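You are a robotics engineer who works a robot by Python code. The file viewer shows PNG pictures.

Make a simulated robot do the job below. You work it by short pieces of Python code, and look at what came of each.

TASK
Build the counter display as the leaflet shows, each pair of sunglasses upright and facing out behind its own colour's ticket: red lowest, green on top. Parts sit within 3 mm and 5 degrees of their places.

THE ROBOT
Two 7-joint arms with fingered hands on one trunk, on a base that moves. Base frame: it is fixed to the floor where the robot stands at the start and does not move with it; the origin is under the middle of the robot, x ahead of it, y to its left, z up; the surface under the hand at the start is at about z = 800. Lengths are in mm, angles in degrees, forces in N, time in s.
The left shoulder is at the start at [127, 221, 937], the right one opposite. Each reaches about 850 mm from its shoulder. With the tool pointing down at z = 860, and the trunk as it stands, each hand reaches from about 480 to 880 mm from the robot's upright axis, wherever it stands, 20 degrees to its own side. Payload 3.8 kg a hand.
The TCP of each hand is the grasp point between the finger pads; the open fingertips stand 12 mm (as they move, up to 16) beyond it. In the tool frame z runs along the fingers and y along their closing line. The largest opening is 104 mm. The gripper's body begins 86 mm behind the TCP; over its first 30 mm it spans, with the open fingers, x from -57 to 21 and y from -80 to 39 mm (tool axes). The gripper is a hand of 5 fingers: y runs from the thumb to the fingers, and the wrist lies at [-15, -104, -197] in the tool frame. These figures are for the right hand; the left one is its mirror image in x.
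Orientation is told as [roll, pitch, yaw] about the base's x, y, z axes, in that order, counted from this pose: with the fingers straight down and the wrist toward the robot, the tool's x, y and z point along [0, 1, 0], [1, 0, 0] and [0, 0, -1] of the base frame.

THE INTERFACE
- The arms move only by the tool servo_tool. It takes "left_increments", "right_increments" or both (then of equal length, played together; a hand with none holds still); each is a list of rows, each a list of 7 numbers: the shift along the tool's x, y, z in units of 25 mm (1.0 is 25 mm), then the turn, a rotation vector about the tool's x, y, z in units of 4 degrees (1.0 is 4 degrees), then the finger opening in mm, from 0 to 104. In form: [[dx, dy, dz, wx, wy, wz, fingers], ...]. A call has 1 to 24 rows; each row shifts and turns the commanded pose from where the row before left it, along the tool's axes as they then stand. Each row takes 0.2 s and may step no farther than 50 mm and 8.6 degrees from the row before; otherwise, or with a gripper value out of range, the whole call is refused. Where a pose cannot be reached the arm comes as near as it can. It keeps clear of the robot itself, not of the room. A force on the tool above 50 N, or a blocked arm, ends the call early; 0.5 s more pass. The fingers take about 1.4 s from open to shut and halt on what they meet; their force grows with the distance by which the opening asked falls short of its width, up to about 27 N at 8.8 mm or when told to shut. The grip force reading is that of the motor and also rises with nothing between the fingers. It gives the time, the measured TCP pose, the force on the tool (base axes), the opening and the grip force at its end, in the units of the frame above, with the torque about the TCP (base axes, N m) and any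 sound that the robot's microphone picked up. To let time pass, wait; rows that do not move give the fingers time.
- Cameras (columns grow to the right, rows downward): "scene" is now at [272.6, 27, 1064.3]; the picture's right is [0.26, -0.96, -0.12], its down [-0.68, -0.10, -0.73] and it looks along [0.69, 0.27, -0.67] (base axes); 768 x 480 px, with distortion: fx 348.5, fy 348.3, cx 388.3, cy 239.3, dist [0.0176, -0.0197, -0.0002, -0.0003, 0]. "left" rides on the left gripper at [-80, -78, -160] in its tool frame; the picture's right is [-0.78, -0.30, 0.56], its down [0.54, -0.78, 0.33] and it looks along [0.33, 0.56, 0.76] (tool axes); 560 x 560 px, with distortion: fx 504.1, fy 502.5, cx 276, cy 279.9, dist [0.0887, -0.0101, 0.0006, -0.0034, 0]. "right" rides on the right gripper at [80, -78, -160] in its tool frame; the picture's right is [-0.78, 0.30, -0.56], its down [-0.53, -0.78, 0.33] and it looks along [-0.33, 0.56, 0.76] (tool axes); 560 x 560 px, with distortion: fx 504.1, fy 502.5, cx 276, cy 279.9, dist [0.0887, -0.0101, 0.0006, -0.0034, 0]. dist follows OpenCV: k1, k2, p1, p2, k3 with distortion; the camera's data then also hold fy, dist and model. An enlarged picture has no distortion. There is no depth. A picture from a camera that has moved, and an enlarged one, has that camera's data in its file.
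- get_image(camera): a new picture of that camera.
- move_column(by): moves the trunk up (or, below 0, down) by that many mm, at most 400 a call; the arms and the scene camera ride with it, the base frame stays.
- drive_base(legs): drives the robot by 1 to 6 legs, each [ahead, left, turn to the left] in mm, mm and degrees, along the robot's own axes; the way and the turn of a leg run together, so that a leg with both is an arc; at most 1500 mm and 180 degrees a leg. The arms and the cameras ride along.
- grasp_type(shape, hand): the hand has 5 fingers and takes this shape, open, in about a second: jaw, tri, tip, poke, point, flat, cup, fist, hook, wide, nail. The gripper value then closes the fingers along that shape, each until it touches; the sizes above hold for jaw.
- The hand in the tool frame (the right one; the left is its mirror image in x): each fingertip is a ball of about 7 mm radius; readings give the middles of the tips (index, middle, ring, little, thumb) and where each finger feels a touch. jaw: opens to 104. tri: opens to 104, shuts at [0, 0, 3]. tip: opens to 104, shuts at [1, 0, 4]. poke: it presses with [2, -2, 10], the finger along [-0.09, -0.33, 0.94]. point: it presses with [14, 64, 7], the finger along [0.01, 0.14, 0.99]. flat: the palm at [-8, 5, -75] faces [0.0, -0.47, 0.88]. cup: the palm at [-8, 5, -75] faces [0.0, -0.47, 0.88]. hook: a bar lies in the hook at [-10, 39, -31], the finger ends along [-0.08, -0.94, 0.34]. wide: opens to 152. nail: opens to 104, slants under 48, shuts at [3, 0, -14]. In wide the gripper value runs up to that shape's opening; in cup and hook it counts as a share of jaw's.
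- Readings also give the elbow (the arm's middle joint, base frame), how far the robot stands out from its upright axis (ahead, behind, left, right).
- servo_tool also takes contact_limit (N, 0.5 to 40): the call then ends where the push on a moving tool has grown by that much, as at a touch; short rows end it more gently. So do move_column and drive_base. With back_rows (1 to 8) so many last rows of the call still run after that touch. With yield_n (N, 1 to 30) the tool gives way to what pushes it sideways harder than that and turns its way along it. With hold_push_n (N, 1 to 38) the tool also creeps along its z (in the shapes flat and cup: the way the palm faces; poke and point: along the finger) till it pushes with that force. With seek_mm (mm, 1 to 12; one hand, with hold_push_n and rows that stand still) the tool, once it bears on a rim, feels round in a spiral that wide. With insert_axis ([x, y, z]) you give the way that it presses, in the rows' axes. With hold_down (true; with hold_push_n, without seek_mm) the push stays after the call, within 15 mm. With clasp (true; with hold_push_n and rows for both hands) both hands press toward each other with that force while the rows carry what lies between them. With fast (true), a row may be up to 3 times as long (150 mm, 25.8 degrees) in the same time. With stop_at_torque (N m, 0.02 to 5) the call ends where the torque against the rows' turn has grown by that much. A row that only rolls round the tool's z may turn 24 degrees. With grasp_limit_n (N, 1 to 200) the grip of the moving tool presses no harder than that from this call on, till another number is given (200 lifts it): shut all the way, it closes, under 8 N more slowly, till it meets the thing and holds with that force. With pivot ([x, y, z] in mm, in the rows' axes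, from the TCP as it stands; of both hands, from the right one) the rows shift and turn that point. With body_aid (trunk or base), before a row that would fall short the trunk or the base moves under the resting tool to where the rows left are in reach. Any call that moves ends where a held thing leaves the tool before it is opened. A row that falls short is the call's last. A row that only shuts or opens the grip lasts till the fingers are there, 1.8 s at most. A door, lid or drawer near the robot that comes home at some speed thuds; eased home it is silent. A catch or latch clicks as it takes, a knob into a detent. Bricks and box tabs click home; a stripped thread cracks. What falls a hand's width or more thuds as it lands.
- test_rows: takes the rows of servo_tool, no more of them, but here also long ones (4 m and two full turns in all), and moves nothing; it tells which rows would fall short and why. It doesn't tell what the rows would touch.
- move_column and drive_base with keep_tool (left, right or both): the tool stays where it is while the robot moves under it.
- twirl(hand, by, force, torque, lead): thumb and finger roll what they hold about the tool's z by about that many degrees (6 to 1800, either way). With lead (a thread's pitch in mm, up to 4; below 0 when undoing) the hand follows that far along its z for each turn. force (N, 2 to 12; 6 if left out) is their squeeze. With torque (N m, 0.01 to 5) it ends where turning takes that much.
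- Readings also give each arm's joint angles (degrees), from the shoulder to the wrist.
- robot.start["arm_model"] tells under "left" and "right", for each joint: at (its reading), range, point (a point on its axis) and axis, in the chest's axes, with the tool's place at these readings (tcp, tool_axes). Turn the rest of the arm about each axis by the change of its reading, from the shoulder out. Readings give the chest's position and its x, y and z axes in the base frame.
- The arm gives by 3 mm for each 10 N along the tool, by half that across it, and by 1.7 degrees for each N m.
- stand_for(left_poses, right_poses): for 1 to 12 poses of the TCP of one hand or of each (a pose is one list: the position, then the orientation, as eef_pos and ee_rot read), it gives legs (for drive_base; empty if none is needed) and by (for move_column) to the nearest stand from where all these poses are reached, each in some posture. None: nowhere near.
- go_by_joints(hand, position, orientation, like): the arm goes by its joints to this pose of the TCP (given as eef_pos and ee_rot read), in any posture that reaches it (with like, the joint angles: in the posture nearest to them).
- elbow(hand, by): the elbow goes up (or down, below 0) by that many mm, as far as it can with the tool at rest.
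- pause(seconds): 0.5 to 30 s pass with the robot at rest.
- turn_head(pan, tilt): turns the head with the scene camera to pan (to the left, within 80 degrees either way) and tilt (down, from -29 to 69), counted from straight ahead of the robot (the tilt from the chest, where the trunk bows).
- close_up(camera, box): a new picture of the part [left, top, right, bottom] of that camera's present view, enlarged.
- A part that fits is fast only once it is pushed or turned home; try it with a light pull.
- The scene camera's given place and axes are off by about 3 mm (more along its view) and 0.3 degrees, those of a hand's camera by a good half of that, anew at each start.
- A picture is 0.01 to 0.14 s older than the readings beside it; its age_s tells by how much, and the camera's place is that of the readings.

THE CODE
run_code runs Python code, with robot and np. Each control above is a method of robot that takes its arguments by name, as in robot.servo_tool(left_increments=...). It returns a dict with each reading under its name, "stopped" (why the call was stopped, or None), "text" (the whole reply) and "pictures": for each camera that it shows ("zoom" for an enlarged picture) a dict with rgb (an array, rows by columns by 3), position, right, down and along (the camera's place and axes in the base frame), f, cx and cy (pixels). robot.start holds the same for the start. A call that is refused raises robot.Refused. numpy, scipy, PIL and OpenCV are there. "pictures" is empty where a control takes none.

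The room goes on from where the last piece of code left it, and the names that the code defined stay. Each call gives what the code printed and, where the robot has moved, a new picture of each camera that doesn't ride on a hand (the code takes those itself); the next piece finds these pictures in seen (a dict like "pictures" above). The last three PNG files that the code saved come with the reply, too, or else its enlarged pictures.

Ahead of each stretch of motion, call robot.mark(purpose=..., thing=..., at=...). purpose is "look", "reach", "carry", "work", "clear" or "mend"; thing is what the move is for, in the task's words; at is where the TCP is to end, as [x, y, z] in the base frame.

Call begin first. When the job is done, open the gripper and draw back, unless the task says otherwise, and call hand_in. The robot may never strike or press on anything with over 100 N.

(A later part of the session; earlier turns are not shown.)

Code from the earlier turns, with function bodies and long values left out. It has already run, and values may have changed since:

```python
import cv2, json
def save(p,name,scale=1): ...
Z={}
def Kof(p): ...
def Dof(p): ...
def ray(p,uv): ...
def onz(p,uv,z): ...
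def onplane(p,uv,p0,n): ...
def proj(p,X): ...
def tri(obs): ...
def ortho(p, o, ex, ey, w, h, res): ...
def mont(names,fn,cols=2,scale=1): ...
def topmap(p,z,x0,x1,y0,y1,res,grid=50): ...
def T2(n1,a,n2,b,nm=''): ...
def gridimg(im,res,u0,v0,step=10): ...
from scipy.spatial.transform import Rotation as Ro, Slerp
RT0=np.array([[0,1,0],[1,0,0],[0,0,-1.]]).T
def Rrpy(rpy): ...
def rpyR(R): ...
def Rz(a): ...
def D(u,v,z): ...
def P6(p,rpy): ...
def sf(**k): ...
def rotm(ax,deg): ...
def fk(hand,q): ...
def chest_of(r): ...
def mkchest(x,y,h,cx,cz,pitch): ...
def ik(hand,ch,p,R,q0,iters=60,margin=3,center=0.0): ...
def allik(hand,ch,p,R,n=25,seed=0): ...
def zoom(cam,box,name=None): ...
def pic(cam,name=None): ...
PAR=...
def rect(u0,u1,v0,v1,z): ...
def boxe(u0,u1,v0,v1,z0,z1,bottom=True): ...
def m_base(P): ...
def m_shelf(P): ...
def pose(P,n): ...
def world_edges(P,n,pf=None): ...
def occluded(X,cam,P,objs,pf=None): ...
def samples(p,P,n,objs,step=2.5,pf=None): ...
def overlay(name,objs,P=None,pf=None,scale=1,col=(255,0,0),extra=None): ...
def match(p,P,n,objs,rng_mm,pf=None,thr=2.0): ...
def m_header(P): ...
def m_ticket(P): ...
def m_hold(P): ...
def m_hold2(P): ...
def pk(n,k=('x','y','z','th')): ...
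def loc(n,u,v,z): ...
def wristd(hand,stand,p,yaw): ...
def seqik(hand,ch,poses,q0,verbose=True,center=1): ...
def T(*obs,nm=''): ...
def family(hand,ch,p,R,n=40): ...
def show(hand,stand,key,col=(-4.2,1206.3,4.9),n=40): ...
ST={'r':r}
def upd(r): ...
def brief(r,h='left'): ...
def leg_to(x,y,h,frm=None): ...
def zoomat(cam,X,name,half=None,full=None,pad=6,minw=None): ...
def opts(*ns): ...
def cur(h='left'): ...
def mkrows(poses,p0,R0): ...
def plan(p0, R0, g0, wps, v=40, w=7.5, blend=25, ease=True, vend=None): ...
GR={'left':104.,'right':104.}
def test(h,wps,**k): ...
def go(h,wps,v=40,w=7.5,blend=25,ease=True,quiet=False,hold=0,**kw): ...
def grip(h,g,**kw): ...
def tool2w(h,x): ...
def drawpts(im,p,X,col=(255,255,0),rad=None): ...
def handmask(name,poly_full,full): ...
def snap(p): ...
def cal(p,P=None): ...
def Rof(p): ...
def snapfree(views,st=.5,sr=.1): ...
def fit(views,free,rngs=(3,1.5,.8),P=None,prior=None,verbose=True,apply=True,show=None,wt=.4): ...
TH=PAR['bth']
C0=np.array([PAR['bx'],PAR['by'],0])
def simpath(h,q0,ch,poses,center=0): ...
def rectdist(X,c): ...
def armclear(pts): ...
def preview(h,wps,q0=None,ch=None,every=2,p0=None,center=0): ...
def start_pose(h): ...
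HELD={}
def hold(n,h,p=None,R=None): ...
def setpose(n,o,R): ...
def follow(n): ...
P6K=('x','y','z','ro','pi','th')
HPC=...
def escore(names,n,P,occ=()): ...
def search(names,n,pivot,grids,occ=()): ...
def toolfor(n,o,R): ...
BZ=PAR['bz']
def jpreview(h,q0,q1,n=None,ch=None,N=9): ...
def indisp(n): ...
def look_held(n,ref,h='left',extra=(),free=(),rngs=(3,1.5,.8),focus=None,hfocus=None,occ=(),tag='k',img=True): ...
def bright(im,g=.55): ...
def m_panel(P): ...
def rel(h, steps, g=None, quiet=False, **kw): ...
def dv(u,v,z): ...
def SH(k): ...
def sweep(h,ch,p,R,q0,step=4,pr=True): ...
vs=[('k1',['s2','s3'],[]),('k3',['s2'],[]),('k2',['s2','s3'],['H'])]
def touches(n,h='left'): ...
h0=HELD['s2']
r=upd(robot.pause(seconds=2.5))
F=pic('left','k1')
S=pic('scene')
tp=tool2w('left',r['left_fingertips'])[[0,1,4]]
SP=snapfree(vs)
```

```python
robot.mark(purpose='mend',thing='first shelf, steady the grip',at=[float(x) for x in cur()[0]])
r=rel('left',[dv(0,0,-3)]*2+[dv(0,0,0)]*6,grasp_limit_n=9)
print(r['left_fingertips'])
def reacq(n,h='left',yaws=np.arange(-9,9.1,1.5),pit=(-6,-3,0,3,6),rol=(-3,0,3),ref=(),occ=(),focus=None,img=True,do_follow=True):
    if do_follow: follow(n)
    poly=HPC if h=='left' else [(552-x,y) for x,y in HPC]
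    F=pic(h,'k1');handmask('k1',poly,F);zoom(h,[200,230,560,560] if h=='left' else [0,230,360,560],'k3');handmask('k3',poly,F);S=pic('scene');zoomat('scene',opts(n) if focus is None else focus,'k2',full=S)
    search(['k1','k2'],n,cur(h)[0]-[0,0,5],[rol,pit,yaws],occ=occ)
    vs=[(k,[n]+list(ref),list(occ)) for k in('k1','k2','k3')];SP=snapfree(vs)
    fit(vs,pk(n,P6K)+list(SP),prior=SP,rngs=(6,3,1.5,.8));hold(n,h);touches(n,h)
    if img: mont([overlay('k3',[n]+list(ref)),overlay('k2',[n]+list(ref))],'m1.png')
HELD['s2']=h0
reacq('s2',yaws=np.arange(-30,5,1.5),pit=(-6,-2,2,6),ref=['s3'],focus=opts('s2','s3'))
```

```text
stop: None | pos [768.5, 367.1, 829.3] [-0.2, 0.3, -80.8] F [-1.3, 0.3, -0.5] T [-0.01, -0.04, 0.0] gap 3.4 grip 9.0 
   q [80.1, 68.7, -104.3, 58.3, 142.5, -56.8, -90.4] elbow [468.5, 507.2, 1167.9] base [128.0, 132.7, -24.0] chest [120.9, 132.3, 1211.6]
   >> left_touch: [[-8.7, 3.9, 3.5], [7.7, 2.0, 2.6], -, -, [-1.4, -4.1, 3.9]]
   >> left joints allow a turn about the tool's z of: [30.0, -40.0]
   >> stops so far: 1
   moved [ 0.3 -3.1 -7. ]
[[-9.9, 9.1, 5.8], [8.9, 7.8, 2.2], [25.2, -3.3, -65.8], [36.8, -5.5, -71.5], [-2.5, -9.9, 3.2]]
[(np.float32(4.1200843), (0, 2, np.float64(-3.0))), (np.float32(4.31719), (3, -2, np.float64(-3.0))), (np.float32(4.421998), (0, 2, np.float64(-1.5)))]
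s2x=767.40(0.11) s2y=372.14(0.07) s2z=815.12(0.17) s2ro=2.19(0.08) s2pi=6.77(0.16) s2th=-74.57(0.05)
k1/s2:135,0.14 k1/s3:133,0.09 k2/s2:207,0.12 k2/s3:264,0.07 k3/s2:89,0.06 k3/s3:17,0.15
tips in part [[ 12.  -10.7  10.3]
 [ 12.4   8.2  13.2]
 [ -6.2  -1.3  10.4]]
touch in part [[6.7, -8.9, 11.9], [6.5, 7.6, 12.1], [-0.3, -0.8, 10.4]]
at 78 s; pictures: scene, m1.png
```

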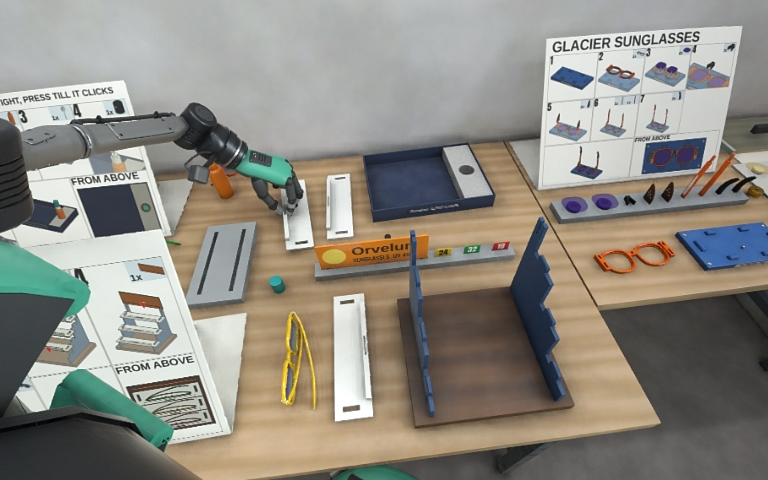

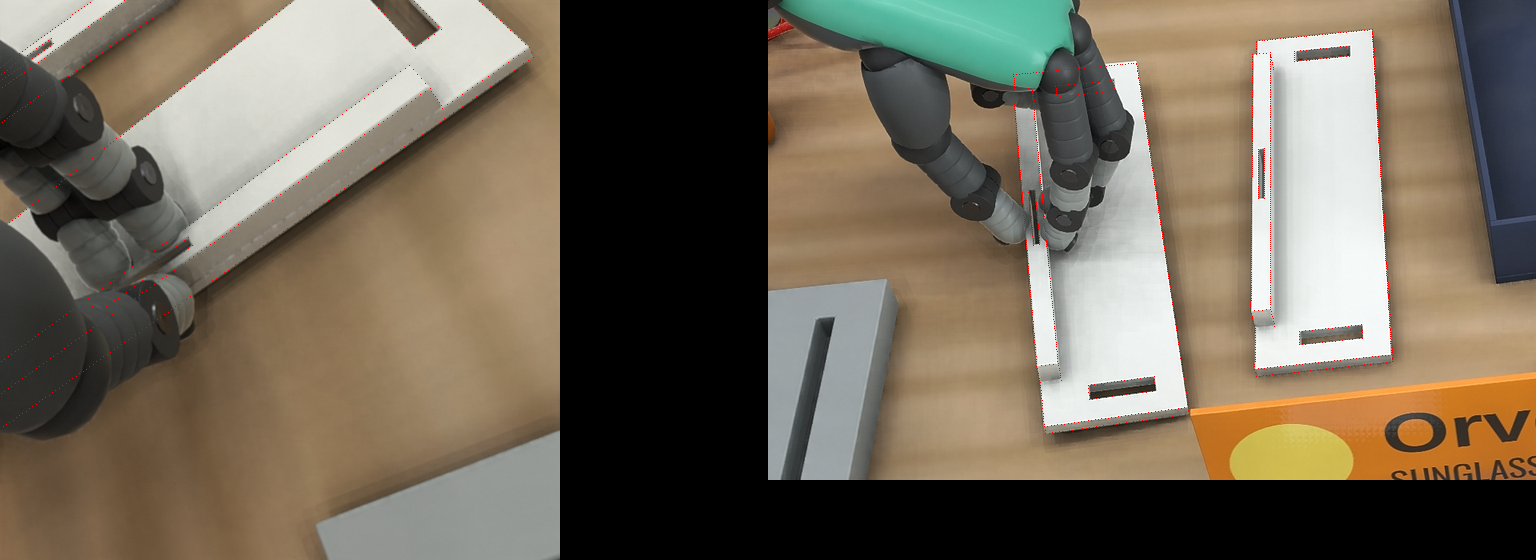

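```python
def inhand(h,n):
    # the part's pose relative to the hand camera (free of the TCP reading's noise), in tool axes
    q=cal(Z['k1']);o,R=pose(PAR,n);Rc=Rof(q)
    M=np.array([[-0.78,-0.30,0.56],[0.54,-0.78,0.33],[0.33,0.56,0.76]]) if h=='left' else np.array([[-0.78,0.30,-0.56],[-0.53,-0.78,0.33],[-0.33,0.56,0.76]])
    u,s,vt=np.linalg.svd(M);M=u@vt
    t=M.T@Rc@(o-q['position'])+np.array([-80 if h=='left' else 80,-78,-160]);Q=M.T@Rc@R
    print('in hand',np.round(t,2).tolist(),np.round(Ro.from_matrix(RT0@Q).as_euler('xyz',degrees=True),2).tolist())
inhand('left','s2')
r=upd(robot.pause(seconds=2.5));brief(r);print(r['left_fingertips'])
reacq('s2',ref=['s3'],focus=opts('s2','s3'),img=False);inhand('left','s2')
```

```text
in hand [1.88, -6.11, 14.2] [2.2, 6.12, 6.1]
stop: None | pos [768.5, 367.1, 829.3] [-0.2, 0.3, -80.8] F [0.2, -0.4, -1.5] T [-0.01, -0.02, -0.03] gap 2.2 grip 8.8 
   q [80.1, 68.7, -104.3, 58.3, 142.5, -56.8, -90.4] elbow [468.5, 507.2, 1167.9] base [128.0, 132.7, -24.0] chest [120.9, 132.3, 1211.6]
   >> left_touch: [[-9.3, 2.5, 3.8], [8.0, 3.3, 3.5], -, -, [-0.7, -5.1, 4.1]]
   >> stops so far: 1
[[-8.4, 7.5, 5.2], [7.5, 8.4, 4.0], [25.2, -3.3, -65.8], [36.8, -5.5, -71.5], [-1.2, -9.7, 3.4]]
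[(np.float32(2.9870346), (-3, 3, np.float64(-6.0))), (np.float32(3.380031), (-3, 6, np.float64(-6.0))), (np.float32(3.4093404), (0, 0, np.float64(-6.0)))]
s2x=767.94(0.10) s2y=372.38(0.06) s2z=815.53(0.16) s2ro=-0.74(0.05) s2pi=9.94(0.14) s2th=-80.71(0.04)
k1/s2:133,0.12 k1/s3:132,0.10 k2/s2:239,0.08 k2/s3:267,0.08 k3/s2:100,0.06 k3/s3:17,0.09
tips in part [[11.1 -8.9 10.5]
 [11.8  7.  12. ]
 [-6.1 -1.6  9.5]]
touch in part [[5.9, -9.8, 11.1], [6.7, 7.5, 11.7], [-1.5, -1.1, 9.6]]
in hand [2.4, -6.72, 13.39] [-0.64, 9.29, -0.03]
at 81 s; pictures: scene, 249_zoom.png, 251_zoom.png
```

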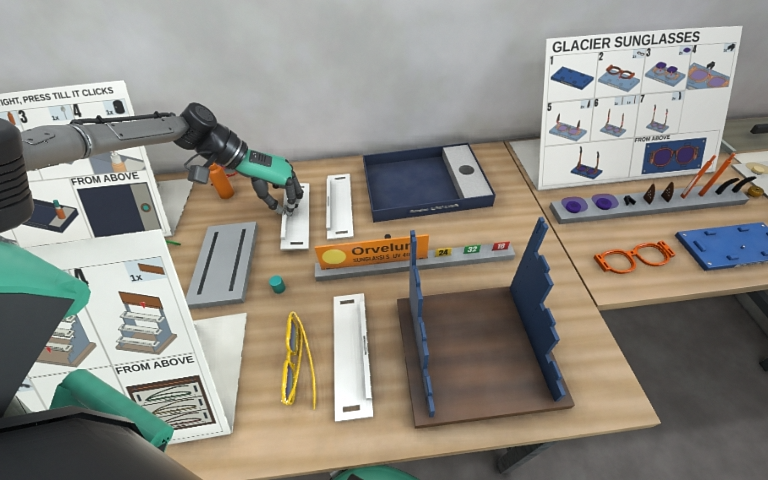

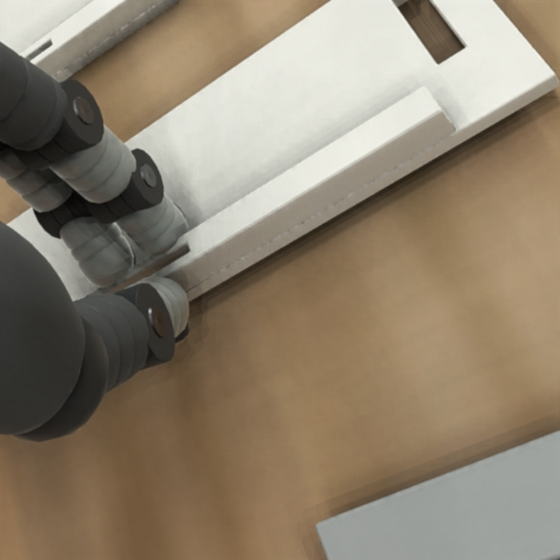

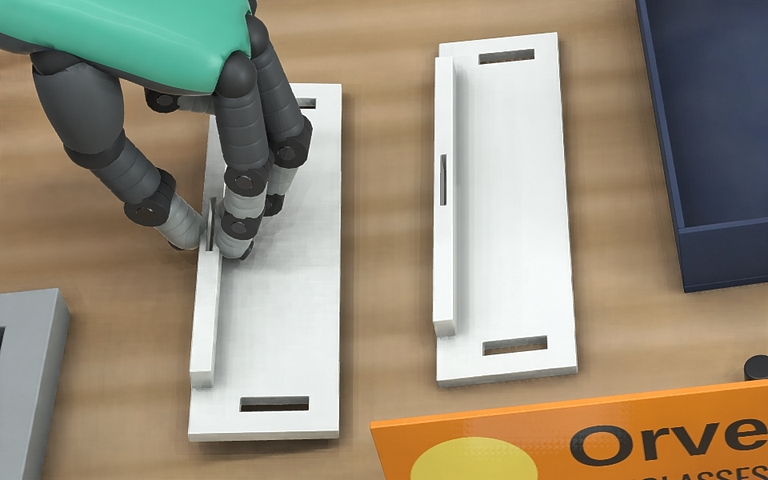

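```python
p,R=cur();R2=Rrpy((0,-11,-80.75))
robot.mark(purpose='mend',thing='first shelf, deeper grip',at=[float(x) for x in p-[0,0,13]])
r=go('left',[(p-[0,0,6],R2,0)],v=6,w=3,quiet=True)
r=rel('left',[dv(0,0,-2)]*6,contact_limit=2.5)
r=grip('left',11)
r=rel('left',[dv(0,0,-1.5)]*6,contact_limit=4)
print(r['left_fingertips'])
setpose('s2',np.array([768,372.3,803.]),Rz(-80.7))
reacq('s2',ref=['s3'],focus=opts('s2','s3'),pit=[0],rol=[0],do_follow=False);inhand('left','s2')
```

```text
stop: stopped in row 5 (left hand): the force on the tool changed by as much as was asked; the commanded pose now lies on the row's line, as far along as the tool got | pos [767.6, 369.1, 817.9] [0.2, -11.2, -80.7] F [0.4, -0.2, -0.8] T [-0.02, -0.02, 0.02] gap 2.0 grip 9.4 
   q [61.5, 66.8, -83.4, 49.2, 150.8, -63.0, -102.5] elbow [463.8, 503.6, 1133.8] base [128.0, 132.7, -24.0] chest [120.7, 132.3, 1211.9]
   >> left_touch: [[-8.4, 2.7, 3.0], [8.3, 3.1, 2.8], -, -, [-0.5, -5.6, 4.1]]
   >> left joints allow a turn about the tool's z of: [20.0, -50.0]
   >> stops so far: 1
   >> stopped in row 5 (left hand): the force on the tool changed by as much as was asked; the commanded pose now lies on the row's line, as far along as the tool got
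   moved [-0.   0.5 -4.2]
stop: None | pos [767.6, 369.0, 818.0] [0.2, -11.2, -80.7] F [0.1, 0.4, -0.4] T [0.0, 0.01, 0.0] gap 8.2 grip 0.2 
   q [61.5, 66.8, -83.4, 49.2, 150.8, -63.0, -102.6] elbow [463.8, 503.6, 1133.8] base [128.0, 132.7, -24.0] chest [120.7, 132.3, 1211.9]
   >> left joints allow a turn about the tool's z of: [20.0, -50.0]
   >> stops so far: 1
   tips [[-8.6, 12.6, 4.4], [8.2, 13.4, 4.1], [24.8, -5.4, -57.9], [37.3, -8.2, -64.1], [-0.8, -12.1, 3.1]]
stop: stopped in row 4 (left hand): the force on the tool changed by as much as was asked; the commanded pose now lies on the row's line, as far along as the tool got | pos [768.4, 369.0, 815.7] [0.2, -11.2, -80.7] F [-0.3, -0.3, 0.7] T [0.0, 0.01, 0.02] gap 12.9 grip 0.0 
   q [58.3, 66.5, -77.9, 49.1, 147.7, -63.5, -101.6] elbow [460.5, 503.2, 1128.3] base [128.0, 132.7, -24.0] chest [122.0, 132.8, 1210.5]
   >> left joints allow a turn about the tool's z of: [20.0, -50.0]
   >> stops so far: 1
   >> stopped in row 4 (left hand): the force on the tool changed by as much as was asked; the commanded pose now lies on the row's line, as far along as the tool got
   moved [ 0.8 -0.1 -2.3]
[[-8.9, 11.7, 4.2], [8.2, 13.4, 4.1], [25.2, -7.2, -56.3], [36.4, -8.6, -61.6], [-0.6, -13.5, 1.5]]
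[(np.float32(3.8415205), (0, 0, np.float64(0.0))), (np.float32(3.871132), (0, 0, np.float64(1.5))), (np.float32(5.6189337), (0, 0, np.float64(-1.5)))]
s2x=768.97(0.11) s2y=370.86(0.07) s2z=802.91(0.15) s2ro=0.02(0.05) s2pi=-0.09(0.14) s2th=-81.19(0.05)
k1/s2:132,0.08 k1/s3:131,0.12 k2/s2:245,0.10 k2/s3:266,0.10 k3/s2:101,0.06 k3/s3:20,0.07
tips in part [[ 14.1  -9.6  10.9]
 [ 15.6   7.5  11.4]
 [-11.2  -1.5   8.7]]
in hand [2.81, -6.76, 10.58] [-0.19, 10.79, -0.47]
at 87 s; pictures: scene, m1.png
```

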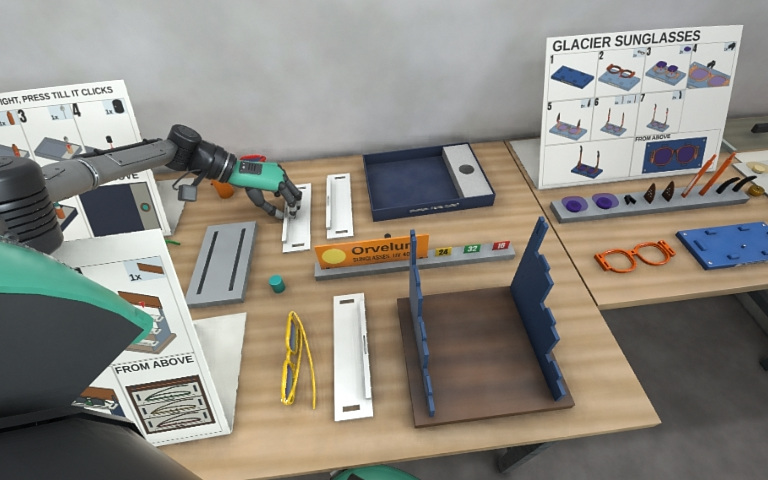

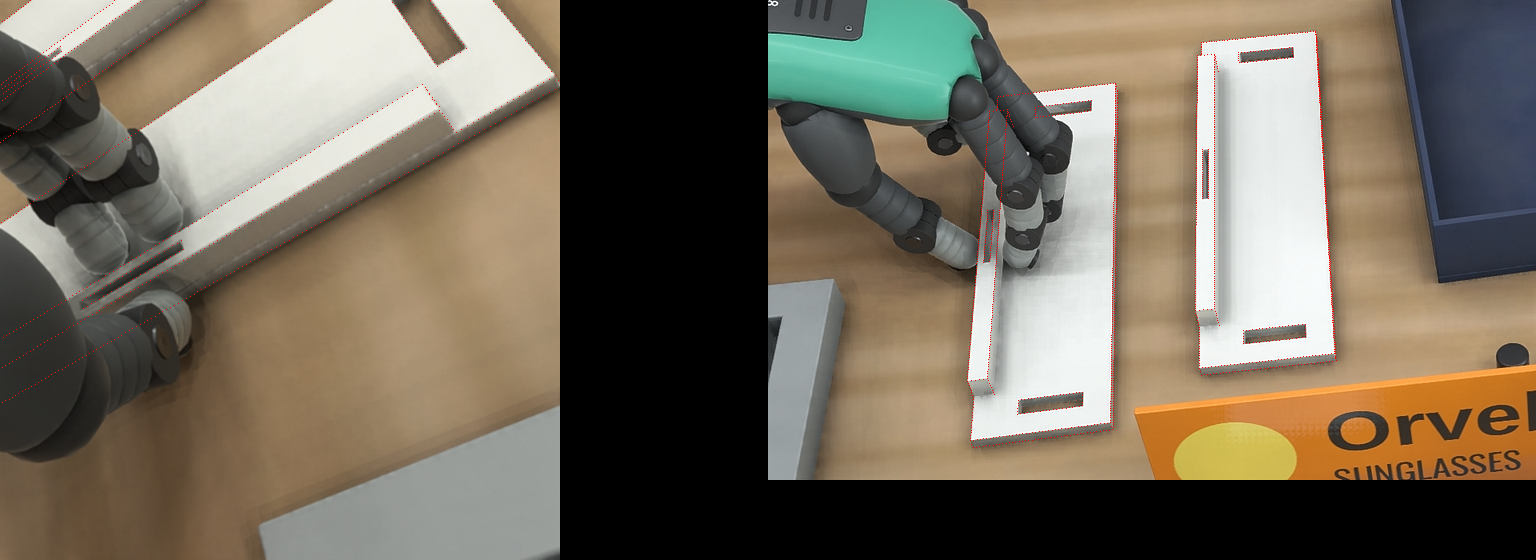

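```python
r=upd(robot.elbow(hand='left',by=50));brief(r)
r=upd(robot.servo_tool(left_increments=[[0,0,0,0,0,0,11]]*3+[[0,0,0,0,0,0,0]]+[[0,0,0,0,0,0,0]]*2,hold_push_n=4,grasp_limit_n=10));GR['left']=0;brief(r);print(r['left_fingertips'])
hold('s2','left')
robot.mark(purpose='carry',thing='first shelf',at=[float(x) for x in SH(0)+dv(4,0,12)])
r=rel('left',[dv(0,0,4),dv(0,0,8),dv(0,0,8),dv(0,0,8),dv(0,0,4),dv(0,0,0)]);print(r['left_fingertips'])
reacq('s2',ref=['s3'],focus=opts('s2','s3'));inhand('left','s2')
```

```text
stop: None | pos [768.3, 368.8, 816.0] [0.2, -11.3, -80.9] F [-0.3, -0.8, 0.8] T [0.01, 0.01, 0.01] gap 12.9 grip 0.0 
   q [70.5, 67.0, -98.6, 49.6, 159.5, -61.5, -105.7] elbow [467.9, 499.5, 1143.7] base [128.0, 132.7, -24.0] chest [120.7, 133.1, 1209.0]
   >> left hand out of reach, approached as far as the arm can: row 1
   >> stops so far: 1
stop: None | pos [768.4, 369.5, 815.3] [0.2, -11.3, -80.9] F [-1.0, 0.9, 3.5] T [-0.02, -0.04, -0.04] gap 5.1 grip 9.9 
   q [70.1, 66.7, -98.2, 49.0, 159.6, -61.7, -105.9] elbow [469.1, 500.3, 1144.7] base [128.0, 132.7, -24.0] chest [121.2, 132.4, 1209.6]
   >> left_touch: [[-8.9, 5.4, 4.9], [10.3, 5.2, 5.4], -, -, [0.5, -3.5, 4.2]]
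   >> left joints allow a turn about the tool's z of: [20.0, -50.0]
   >> stops so far: 1
[[-7.5, 8.7, 4.4], [8.8, 9.1, 3.1], [24.8, -6.9, -60.7], [36.0, -8.1, -66.2], [0.7, -10.0, 2.5]]
stop: None | pos [768.8, 369.0, 846.3] [0.2, -11.2, -80.8] F [0.3, 0.0, -0.9] T [0.02, 0.0, -0.04] gap 5.3 grip 10.2 
   q [69.0, 71.5, -89.2, 55.9, 150.9, -62.3, -99.0] elbow [459.1, 515.9, 1149.1] base [128.0, 132.7, -24.0] chest [122.6, 132.4, 1206.4]
   >> left_touch: [[-7.3, 3.7, 2.9], [8.2, 4.4, 4.0], -, -, [0.0, -4.3, 3.9]]
   >> left joints allow a turn about the tool's z of: [30.0, -40.0]
   >> stops so far: 1
   moved [ 0.3 -0.5 31. ]
[[-7.9, 9.4, 2.9], [9.0, 8.8, 2.8], [25.4, -4.7, -66.3], [36.6, -5.1, -71.3], [0.7, -10.0, 2.5]]
[(np.float32(3.2772677), (0, 0, np.float64(1.5))), (np.float32(3.4292545), (-3, 3, np.float64(1.5))), (np.float32(3.4557495), (0, -3, np.float64(1.5)))]
s2x=769.42(0.11) s2y=370.23(0.07) s2z=834.10(0.14) s2ro=-1.20(0.04) s2pi=0.67(0.14) s2th=-79.94(0.05)
k1/s2:137,0.08 k1/s3:115,0.10 k2/s2:241,0.09 k2/s3:264,0.07 k3/s2:99,0.05 k3/s3:36,0.08
tips in part [[10.6 -9.1 11.1]
 [10.3  7.8 11.5]
 [-8.3 -0.1  7.7]]
touch in part [[5.1, -8.4, 9.9], [6.2, 7.1, 9.4], [-2.4, -0.9, 7.5]]
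in hand [3.06, -6.14, 10.21] [-1.24, 11.55, 0.72]
at 91 s; pictures: scene, m1.png
```

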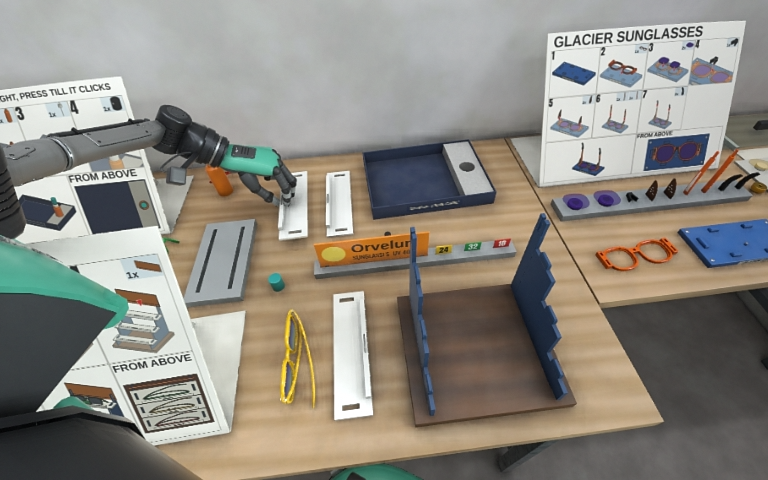

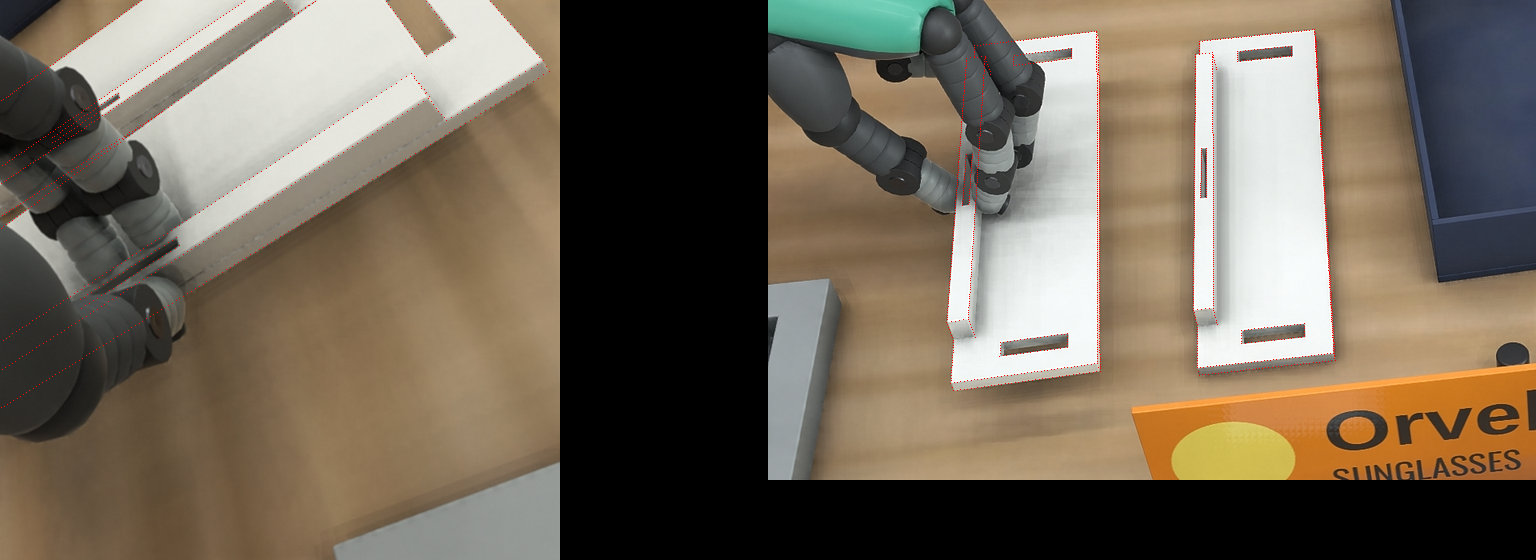

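```python
ch=chest_of(ST['r'])
pt,Rt=toolfor('s2',SH(0),Rz(TH));print(pt,rpyR(Rt))
x=sweep('left',ch,pt,Rt,[115,-10,-125,120,75,-85,155])
for s in[(60,40,-24),(40,20,-15),(20,-20,-10)]:
    print(s);x=sweep('left',mkchest(*s,-4.2,1209,4.9),pt,Rt,[110,15,-120,125,60,-85,135],pr=False)
    for a in x[::max(1,len(x)//3)]: print('   ',np.round(a[1]),'elb',np.round(a[2][3]),armclear(a[2]))
p,R=cur();e=rpyR(R)
def Ryaw(y): return Rz(y-e[2])@R
wps=[(p+[-10,-20,130],R,0),(np.array([690,150,1045]),Ryaw(-65),0),(np.array([570,0,1045]),Ryaw(-25),0),(pt+dv(20,0,150),Rt,0),(pt+[0,0,20],Rt,0),(pt,Rt,0)]
q=preview('left',wps,every=3);test('left',wps)
```

```text
[380.8  -9.7 860.9] [  1.4 -11.8   6.3]
    [ 110.  -18. -126.  117.   73.  -95.  167.] elb [ 445.  106. 1258.] [273. 336. 365. 336.]
    [ 108.  -16. -126.  117.   71.  -97.  166.] elb [ 452.  111. 1249.] [268. 326. 358. 326.]
    [ 106.  -15. -125.  117.   69.  -99.  165.] elb [ 459.  116. 1239.] [264. 316. 352. 316.]
    [ 104.  -14. -124.  117.   68. -101.  164.] elb [ 465.  120. 1229.] [259. 306. 345. 306.]
    [ 102.  -12. -123.  117.   66. -103.  163.] elb [ 470.  125. 1220.] [253. 296. 339. 296.]
    [  99.  -11. -123.  117.   64. -106.  162.] elb [ 475.  130. 1210.] [248. 286. 333. 286.]
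    [  97.   -9. -122.  117.   62. -108.  161.] elb [ 479.  135. 1199.] [242. 277. 327. 277.]
    [  95.   -8. -121.  117.   60. -109.  160.] elb [ 482.  140. 1189.] [236. 267. 321. 267.]
    [  93.   -7. -120.  117.   58. -111.  159.] elb [ 485.  145. 1179.] [230. 258. 316. 258.]
    [  93.   -7. -120.  117.   58. -111.  159.] elb [ 485.  145. 1179.] [230. 258. 316. 258.]
(60, 40, -24)
    [ 115.   -2. -137.  133.   60.  -90.  170.] elb [ 426.   85. 1284.] [343. 371. 384. 369.]
    [ 107.    5. -134.  133.   54.  -98.  164.] elb [ 450.  115. 1248.] [311. 322. 351. 322.]
    [  98.   14. -128.  133.   46. -107.  157.] elb [ 466.  153. 1201.] [262. 263. 314. 263.]
    [  89.   19. -123.  133.   39. -113.  150.] elb [ 469.  180. 1163.] [221. 221. 289. 221.]
(40, 20, -15)
    [ 126.  -14. -142.  131.   61.  -75.  169.] elb [ 352.   74. 1329.] [397. 419. 420. 414.]
    [ 111.    3. -136.  131.   51.  -91.  158.] elb [ 406.  143. 1268.] [321. 322. 347. 322.]
    [  94.   17. -125.  131.   36. -105.  143.] elb [ 424.  212. 1182.] [215. 215. 280. 215.]
(20, -20, -10)
    [ 123.   -6. -144.  132.   51.  -76.  164.] elb [ 346.   99. 1322.] [403. 401. 402. 400.]
    [  72.   34. -108.  132.   13. -108.  116.] elb [ 347.  289. 1096.] [168. 168. 236. 168.]
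    [  13.   27.  -59.  132.  -28. -101.   70.] elb [165. 292. 940.] [238. 238. 268. 238.]
[765. 363. 885.] [ 73.  76. -89.  63. 147. -62. -93.] e0 elb [ 447.  531. 1167.] [103.  90. 107.  88.]
[752. 328. 983.] [ 84.  83. -86.  80. 136. -63. -73.] e0 elb [ 423.  554. 1193.] [134. 122. 132. 122.]
[ 715.  224. 1020.] [ 88.  85. -85. 102. 118. -48. -41.] e0 elb [ 418.  558. 1199.] [140. 132. 138. 132.]
[ 671.  126. 1045.] [ 93.  78. -86. 119.  84. -45.   9.] e0 elb [ 444.  538. 1203.] [139. 138. 146. 139.]
[ 605.   44. 1045.] [ 94.  61. -86. 132.  49. -69.  66.] e0 elb [ 501.  469. 1203.] [137. 139. 145. 139.]
[ 518.   -2. 1035.] [  94.   34.  -89.  133.   43. -105.  101.] e0 elb [ 542.  337. 1200.] [141. 147. 199. 147.]
[ 409.   -7. 1007.] [ 112.    4. -103.  128.   74. -114.  148.] e0 elb [ 503.  195. 1283.] [246. 284. 328. 284.]
[384.  -9. 899.] [ 101.   -7. -117.  121.   66. -110.  160.] e0 elb [ 486.  145. 1223.] [244. 280. 328. 280.]
[381. -10. 861.] [  98.  -10. -122.  117.   62. -107.  162.] e0 elb [ 478.  135. 1201.] [243. 278. 328. 278.]
test: every row is in reach
left fingertips at the last pose, as now bent (base frame): [[391.0, -18.0, 858.0], [389.0, -1.0, 857.0], [361.0, 10.0, 923.0], [357.0, 21.0, 928.0], [372.0, -12.0, 854.0]]
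at 91 s; pictures: scene
```

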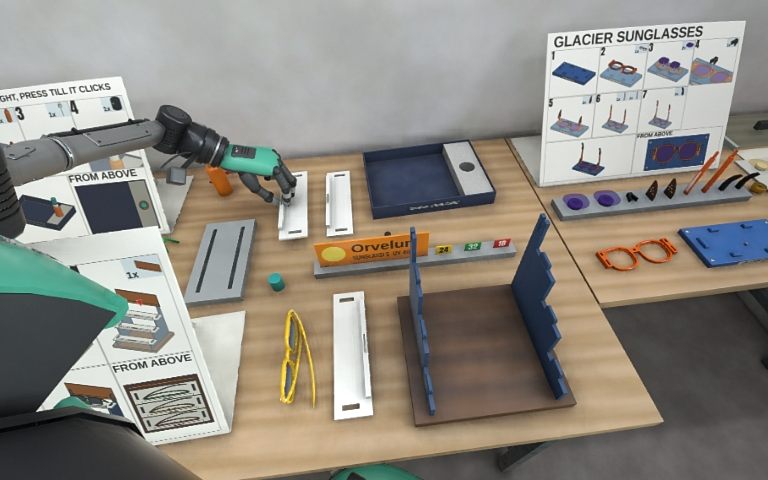

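```python
wps=[(p+[-10,-20,130],R,0),(np.array([690,150,1045]),Ryaw(-65),0),(np.array([570,0,1048]),Ryaw(-25),0),(pt+dv(10,0,165),Rt,0),(pt+dv(-8,0,100),Rt,0),(pt+dv(-7,0,26),Rt,0)]
r=go('left',wps,v=38,w=6,hold=2)
setpose('A',D(1.6,-88.2,BZ),Rz(TH));setpose('B',D(2.3,88,BZ),Rz(TH))
reacq('s2',ref=['A','B','b'],focus=np.vstack([opts('s2'),SH(0)+dv(0,110,-30),SH(0)+dv(0,-110,-30)]));inhand('left','s2');indisp('s2')
```

```text
stop: None | pos [380.7, -10.9, 991.2] [1.4, -12.1, 6.2] F [-0.2, -0.9, -1.6] T [-0.01, 0.0, 0.0] gap 4.2 grip 10.1 
   q [110.9, -2.9, -103.8, 125.6, 76.6, -114.8, 154.9] elbow [487.3, 166.2, 1278.7] base [128.0, 132.8, -24.0] chest [121.8, 133.0, 1207.9]
   >> left_touch: [[-8.0, 3.7, 3.0], [8.2, 2.8, 3.7], -, -, [-0.3, -4.5, 4.2]]
   >> left hand out of reach, approached as far as the arm can: row 9 (row 9: the arm would meet the robot's body; short by 31.0 mm and 0.0 degrees)
   >> left joints allow a turn about the tool's z of: [0.0, -20.0]
   >> stops so far: 1
   off [  6.8  -0.3 104.3]
[(np.float32(6.09614), (-3, -6, np.float64(-4.5))), (np.float32(6.2302294), (-3, 0, np.float64(-4.5))), (np.float32(6.3013697), (-3, -3, np.float64(-4.5)))]
s2x=377.69(0.25) s2y=-11.34(0.10) s2z=977.02(0.39) s2ro=-2.22(0.22) s2pi=-3.00(0.20) s2th=5.98(0.13)
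k1/s2:119,0.12 k1/A:108,0.18 k1/B:51,0.19 k1/b:50,0.14 k2/s2:127,0.56 k2/A:66,0.48 k2/B:248,0.23 k2/b:117,0.41 k3/s2:90,0.05 k3/A:33,0.12 k3/B:55,0.16 k3/b:57,0.14
tips in part [[13.5 -7.9 10.9]
 [12.   7.7 11.8]
 [-6.3 -0.2  9.2]]
touch in part [[8.0, -8.2, 11.1], [7.1, 8.0, 11.3], [-0.0, -0.4, 9.1]]
in hand [3.23, -5.65, 12.56] [-3.84, 8.78, -0.58]
s2 in display frame [-93.78, -2.31, 162.48] [-2.22, -3.0, -1.4]
at 97 s; pictures: scene, m1.png
```

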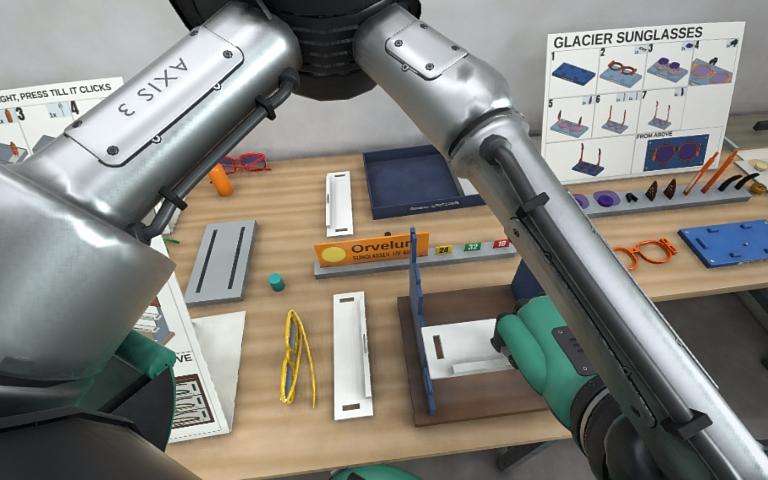

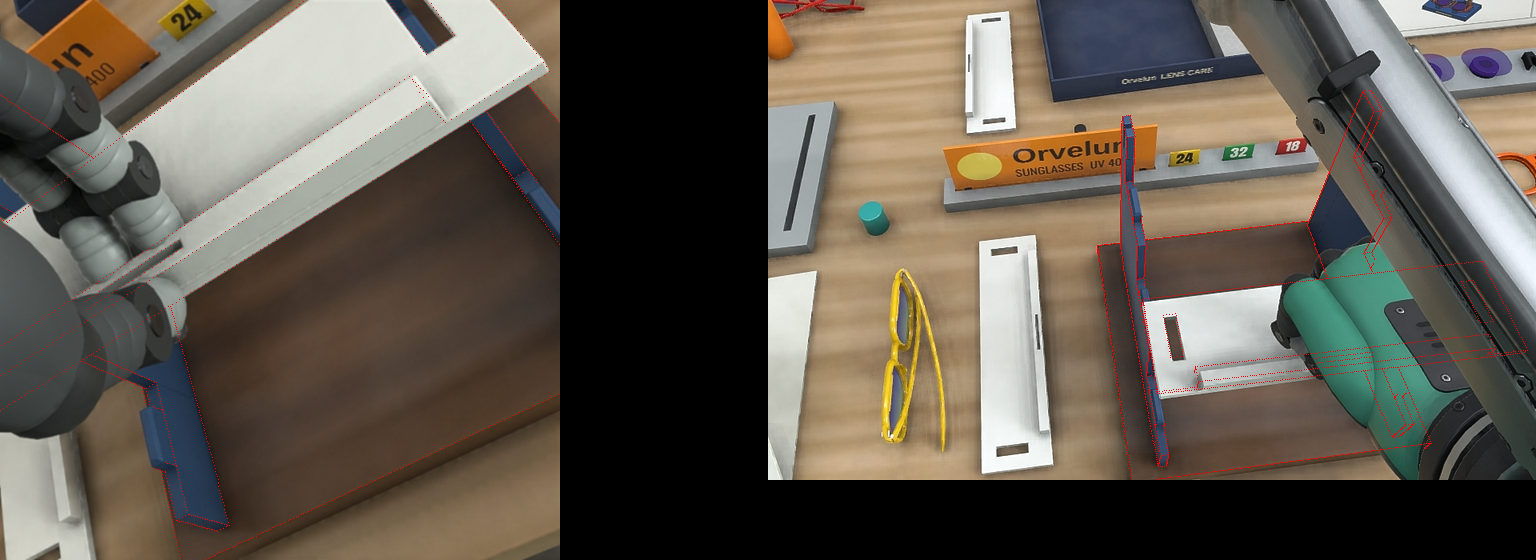

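```python
lg=leg_to(25,0,-10);print(lg)
r=upd(robot.drive_base(legs=[lg],keep_tool='left'));brief(r);stand=r['robot x, y, heading']
```

```text
[-59.82113402124039, -157.50308669563208, 14.0]
stop: None | pos [381.7, -9.4, 991.0] [1.6, -11.9, 6.7] F [0.3, -0.4, -0.3] T [0.04, 0.03, 0.02] gap 4.2 grip 9.8 
   q [118.1, 22.0, -115.0, 139.7, 57.5, -98.6, 134.5] elbow [370.0, 248.3, 1307.4] base [24.6, -4.0, -10.0] chest [19.1, -0.5, 1210.7]
   >> left_touch: [[-7.5, 4.0, 3.0], [7.8, 3.2, 3.5], -, -, [0.9, -3.9, 3.6]]
   >> stops so far: 1
at 101 s; pictures: scene
```

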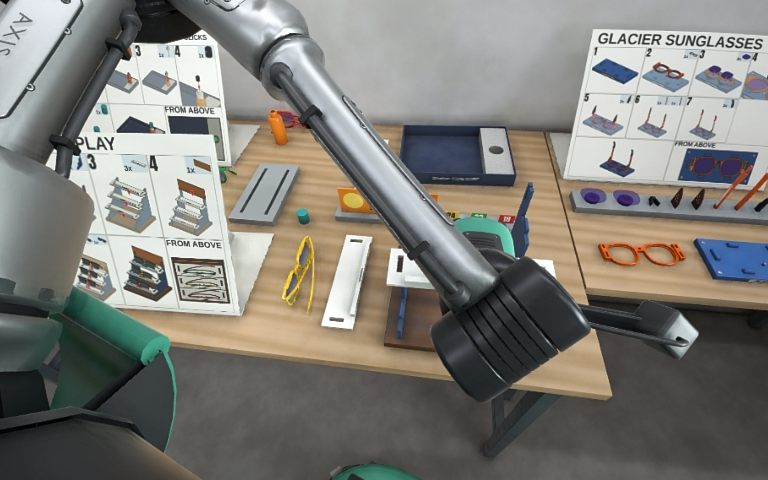

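```python
follow('s2');HELD['s2']=('left',np.array([3.06,-6.14,10.8]),RT0.T@Ro.from_euler('xyz',[-1.5,11.3,0],degrees=True).as_matrix())
pt,Rt=toolfor('s2',SH(0),Rz(TH))
wps=[(pt+dv(-6,0,70),Rt,0),(pt+dv(-5,0,26),Rt,0)];test('left',wps+[(pt,Rt,0)])
r=go('left',wps,v=28,w=6,hold=2)
def look2(n,ref,h='left',occ=(),focus=None,hbox=None,smask=None,srch=None,free=(),rngs=(3,1.5,.8),img=True,scene=True,do_follow=True):
    if do_follow: follow(n)
    poly=HPC if h=='left' else [(552-x,y) for x,y in HPC]
    F=pic(h,'k1');handmask('k1',poly,F);zoom(h,hbox or ([230,170,560,500] if h=='left' else [0,170,330,500]),'k3');handmask('k3',poly,F)
    names=['k1','k3']
    if scene:
        S=pic('scene');zoomat('scene',opts(n) if focus is None else focus,'k2',full=S);names.append('k2');armmask('k2',h)
    if srch: search(names,n,cur(h)[0]-[0,0,5],srch,occ=list(ref)+list(occ))
    vs=[(k,[n]+list(ref),list(occ)) for k in names];SP=snapfree(vs,.8,.15)
    fit(vs,pk(n,P6K)+list(free)+list(SP),prior=SP,rngs=rngs);hold(n,h);inhand(h,n)
    if img: mont([overlay(k,[n]+list(ref)+list(occ)) for k in names[1:]],'m1.png')
    return indisp(n)
def armmask(name,h):
    p=Z[name];q=cal(p);m=np.zeros(p['rgb'].shape[:2],np.uint8);c=chest_of(ST['r']);pts=fk(h,ST['r'][h+'_joint angles'])[2]@c[1].T+c[0]
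    s=1 if h=='left' else -1;W=lambda x:tool2w(h,[s*x[0],x[1],x[2]])
    caps=[(pts[3],pts[4],55),(pts[4],pts[5],34),(pts[5],W((15,-60,-140)),50),(W((0,-50,-130)),W((0,10,-85)),27),(W((33,-50,-130)),W((33,10,-85)),27),(W((-80,-78,-160)),W((-88,-92,-180)),28),
      (W((0,-45,-80)),W((0,-35,-30)),16),(W((0,-35,-30)),W((0,-10,2)),10),(W((-8,20,-80)),W((-8,33,-38)),11),(W((-8,33,-38)),W((-8,9,3)),10),(W((9,20,-80)),W((9,33,-38)),11),(W((9,33,-38)),W((9,9,3)),10),(W((30,15,-60)),W((30,0,-50)),20)]
    for a,b,rad in caps:
        for t in np.linspace(0,1,12):
            x=a+(b-a)*t;d=(x-q['position'])@np.array(q['along'])
            if d>40:
                u,v=proj(q,x)
                if abs(u)<1e4 and abs(v)<1e4: cv2.circle(m,(int(u),int(v)),int(rad*q['f']/d*1.08),1,-1)
    p['mask']=m>0
FOC=lambda k:np.array([SH(k)+dv(u,v,z) for u in(-15,70) for v in(-115,115) for z in(-20,40)])
t,e=look2('s2',['A','B','b'],focus=FOC(0),srch=[(-3,-1.5,0,1.5),(-3,0,3),np.arange(-4,4.1,1)])
print('target',Rz(-TH)@(SH(0)-C0)-[0,0,BZ])
```

```text
test: every row is in reach
left fingertips at the last pose, as now bent (base frame): [[394.0, -18.0, 858.0], [391.0, -2.0, 859.0], [363.0, 10.0, 925.0], [360.0, 21.0, 930.0], [374.0, -12.0, 855.0]]
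stop: None | pos [377.6, -12.5, 886.0] [1.7, -11.4, 7.2] F [0.3, 0.0, -0.9] T [0.0, 0.02, -0.03] gap 3.7 grip 9.6 
   q [105.8, 13.4, -127.5, 131.9, 43.9, -96.5, 144.0] elbow [386.7, 205.0, 1247.9] base [24.6, -4.0, -10.0] chest [19.2, -0.2, 1211.0]
   >> left_touch: [[-9.0, 3.9, 3.8], [9.2, 3.4, 2.7], -, -, [-0.1, -3.6, 3.5]]
   >> left joints allow a turn about the tool's z of: [90.0, -40.0]
   >> stops so far: 1
   off [-1.5 -0.3 -0.4]
[(np.float32(10.408502), (-3, -3, np.float64(-4.0))), (np.float32(10.522839), (-3, -3, np.float64(-3.0))), (np.float32(10.764123), (-3, 0, np.float64(-3.0)))]
s2x=373.37(0.27) s2y=-13.43(0.10) s2z=874.93(0.41) s2ro=0.60(0.19) s2pi=-2.22(0.16) s2th=6.34(0.12)
k1/s2:131,0.12 k1/A:105,0.13 k1/B:60,0.42 k1/b:88,0.05 k3/s2:118,0.07 k3/A:40,0.12 k3/B:2,0.41 k3/b:38,0.07 k2/s2:48,0.08 k2/A:48,0.24 k2/b:30,0.08
in hand [2.67, -6.45, 10.5] [-1.18, 9.01, -1.14]
s2 in display frame [-98.33, -3.83, 60.4] [0.6, -2.22, -1.05]
target [-91.4  -0.   34.2]
at 103 s; pictures: scene, m1.png
```

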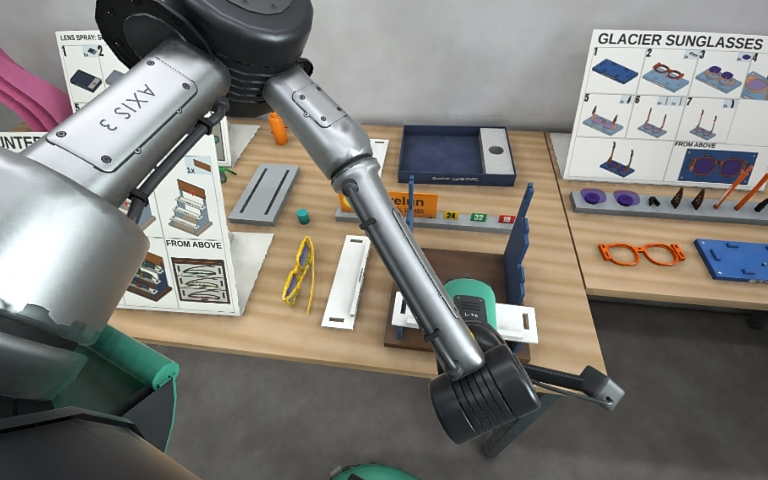

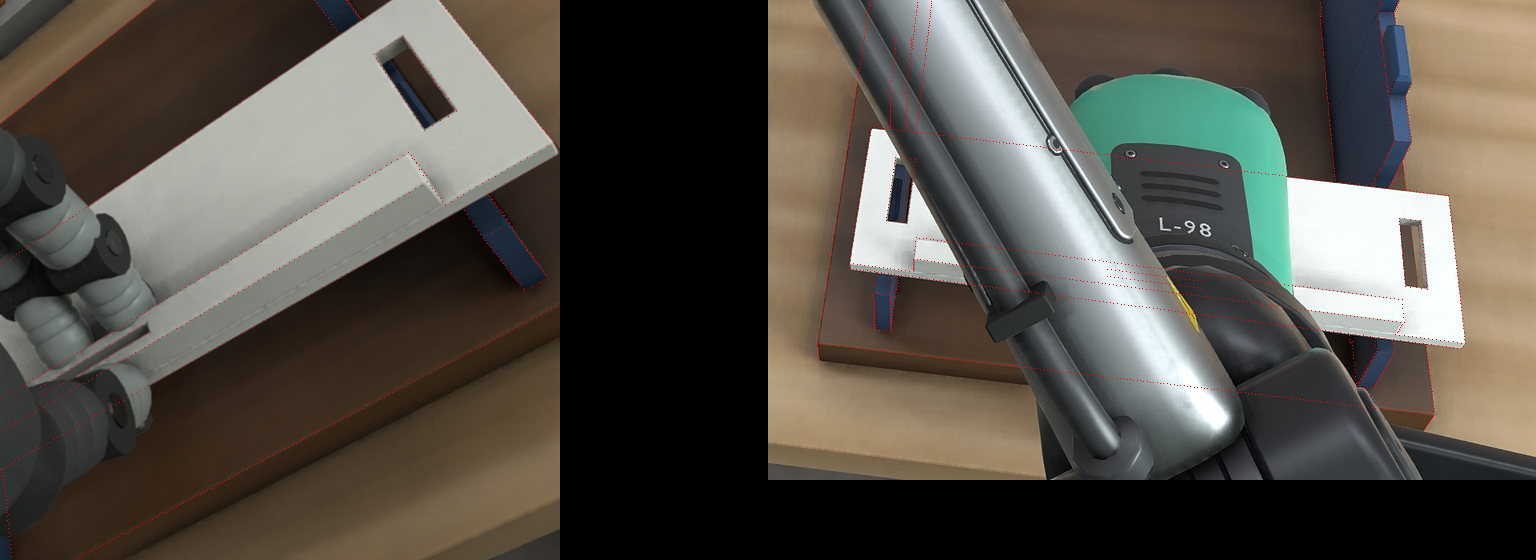

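```python
pt,Rt=toolfor('s2',SH(0)+[0,0,16],Rz(TH))
r=go('left',[(pt,Rt,0)],v=6,w=2,hold=2,quiet=True)
t,e=look2('s2',['A','B','b'],focus=FOC(0),free=['Ax','Ay','Bx','By'],rngs=(2,1,.7));indisp('A');indisp('B')
```

```text
s2x=379.04(0.15) s2y=-8.61(0.12) s2z=863.64(0.23) s2ro=-0.84(0.11) s2pi=0.69(0.14) s2th=8.47(0.08) Ax=484.09(0.20) Ay=-84.39(0.09) Bx=462.03(0.13) By=91.46(0.20)
k1/s2:137,0.10 k1/A:75,0.14 k1/B:61,0.16 k1/b:92,0.05 k3/s2:118,0.08 k3/A:28,0.10 k3/b:34,0.05 k2/s2:44,0.08 k2/A:50,0.16 k2/b:31,0.08
in hand [2.4, -6.57, 10.29] [-1.76, 9.64, 0.29]
s2 in display frame [-92.08, 0.22, 49.11] [-0.84, 0.69, 1.09]
A in display frame [2.34, -88.44, -0.0] [0.0, 0.0, -0.0]
B in display frame [3.08, 88.78, -0.0] [0.0, 0.0, -0.0]
at 105 s; pictures: scene, m1.png
```

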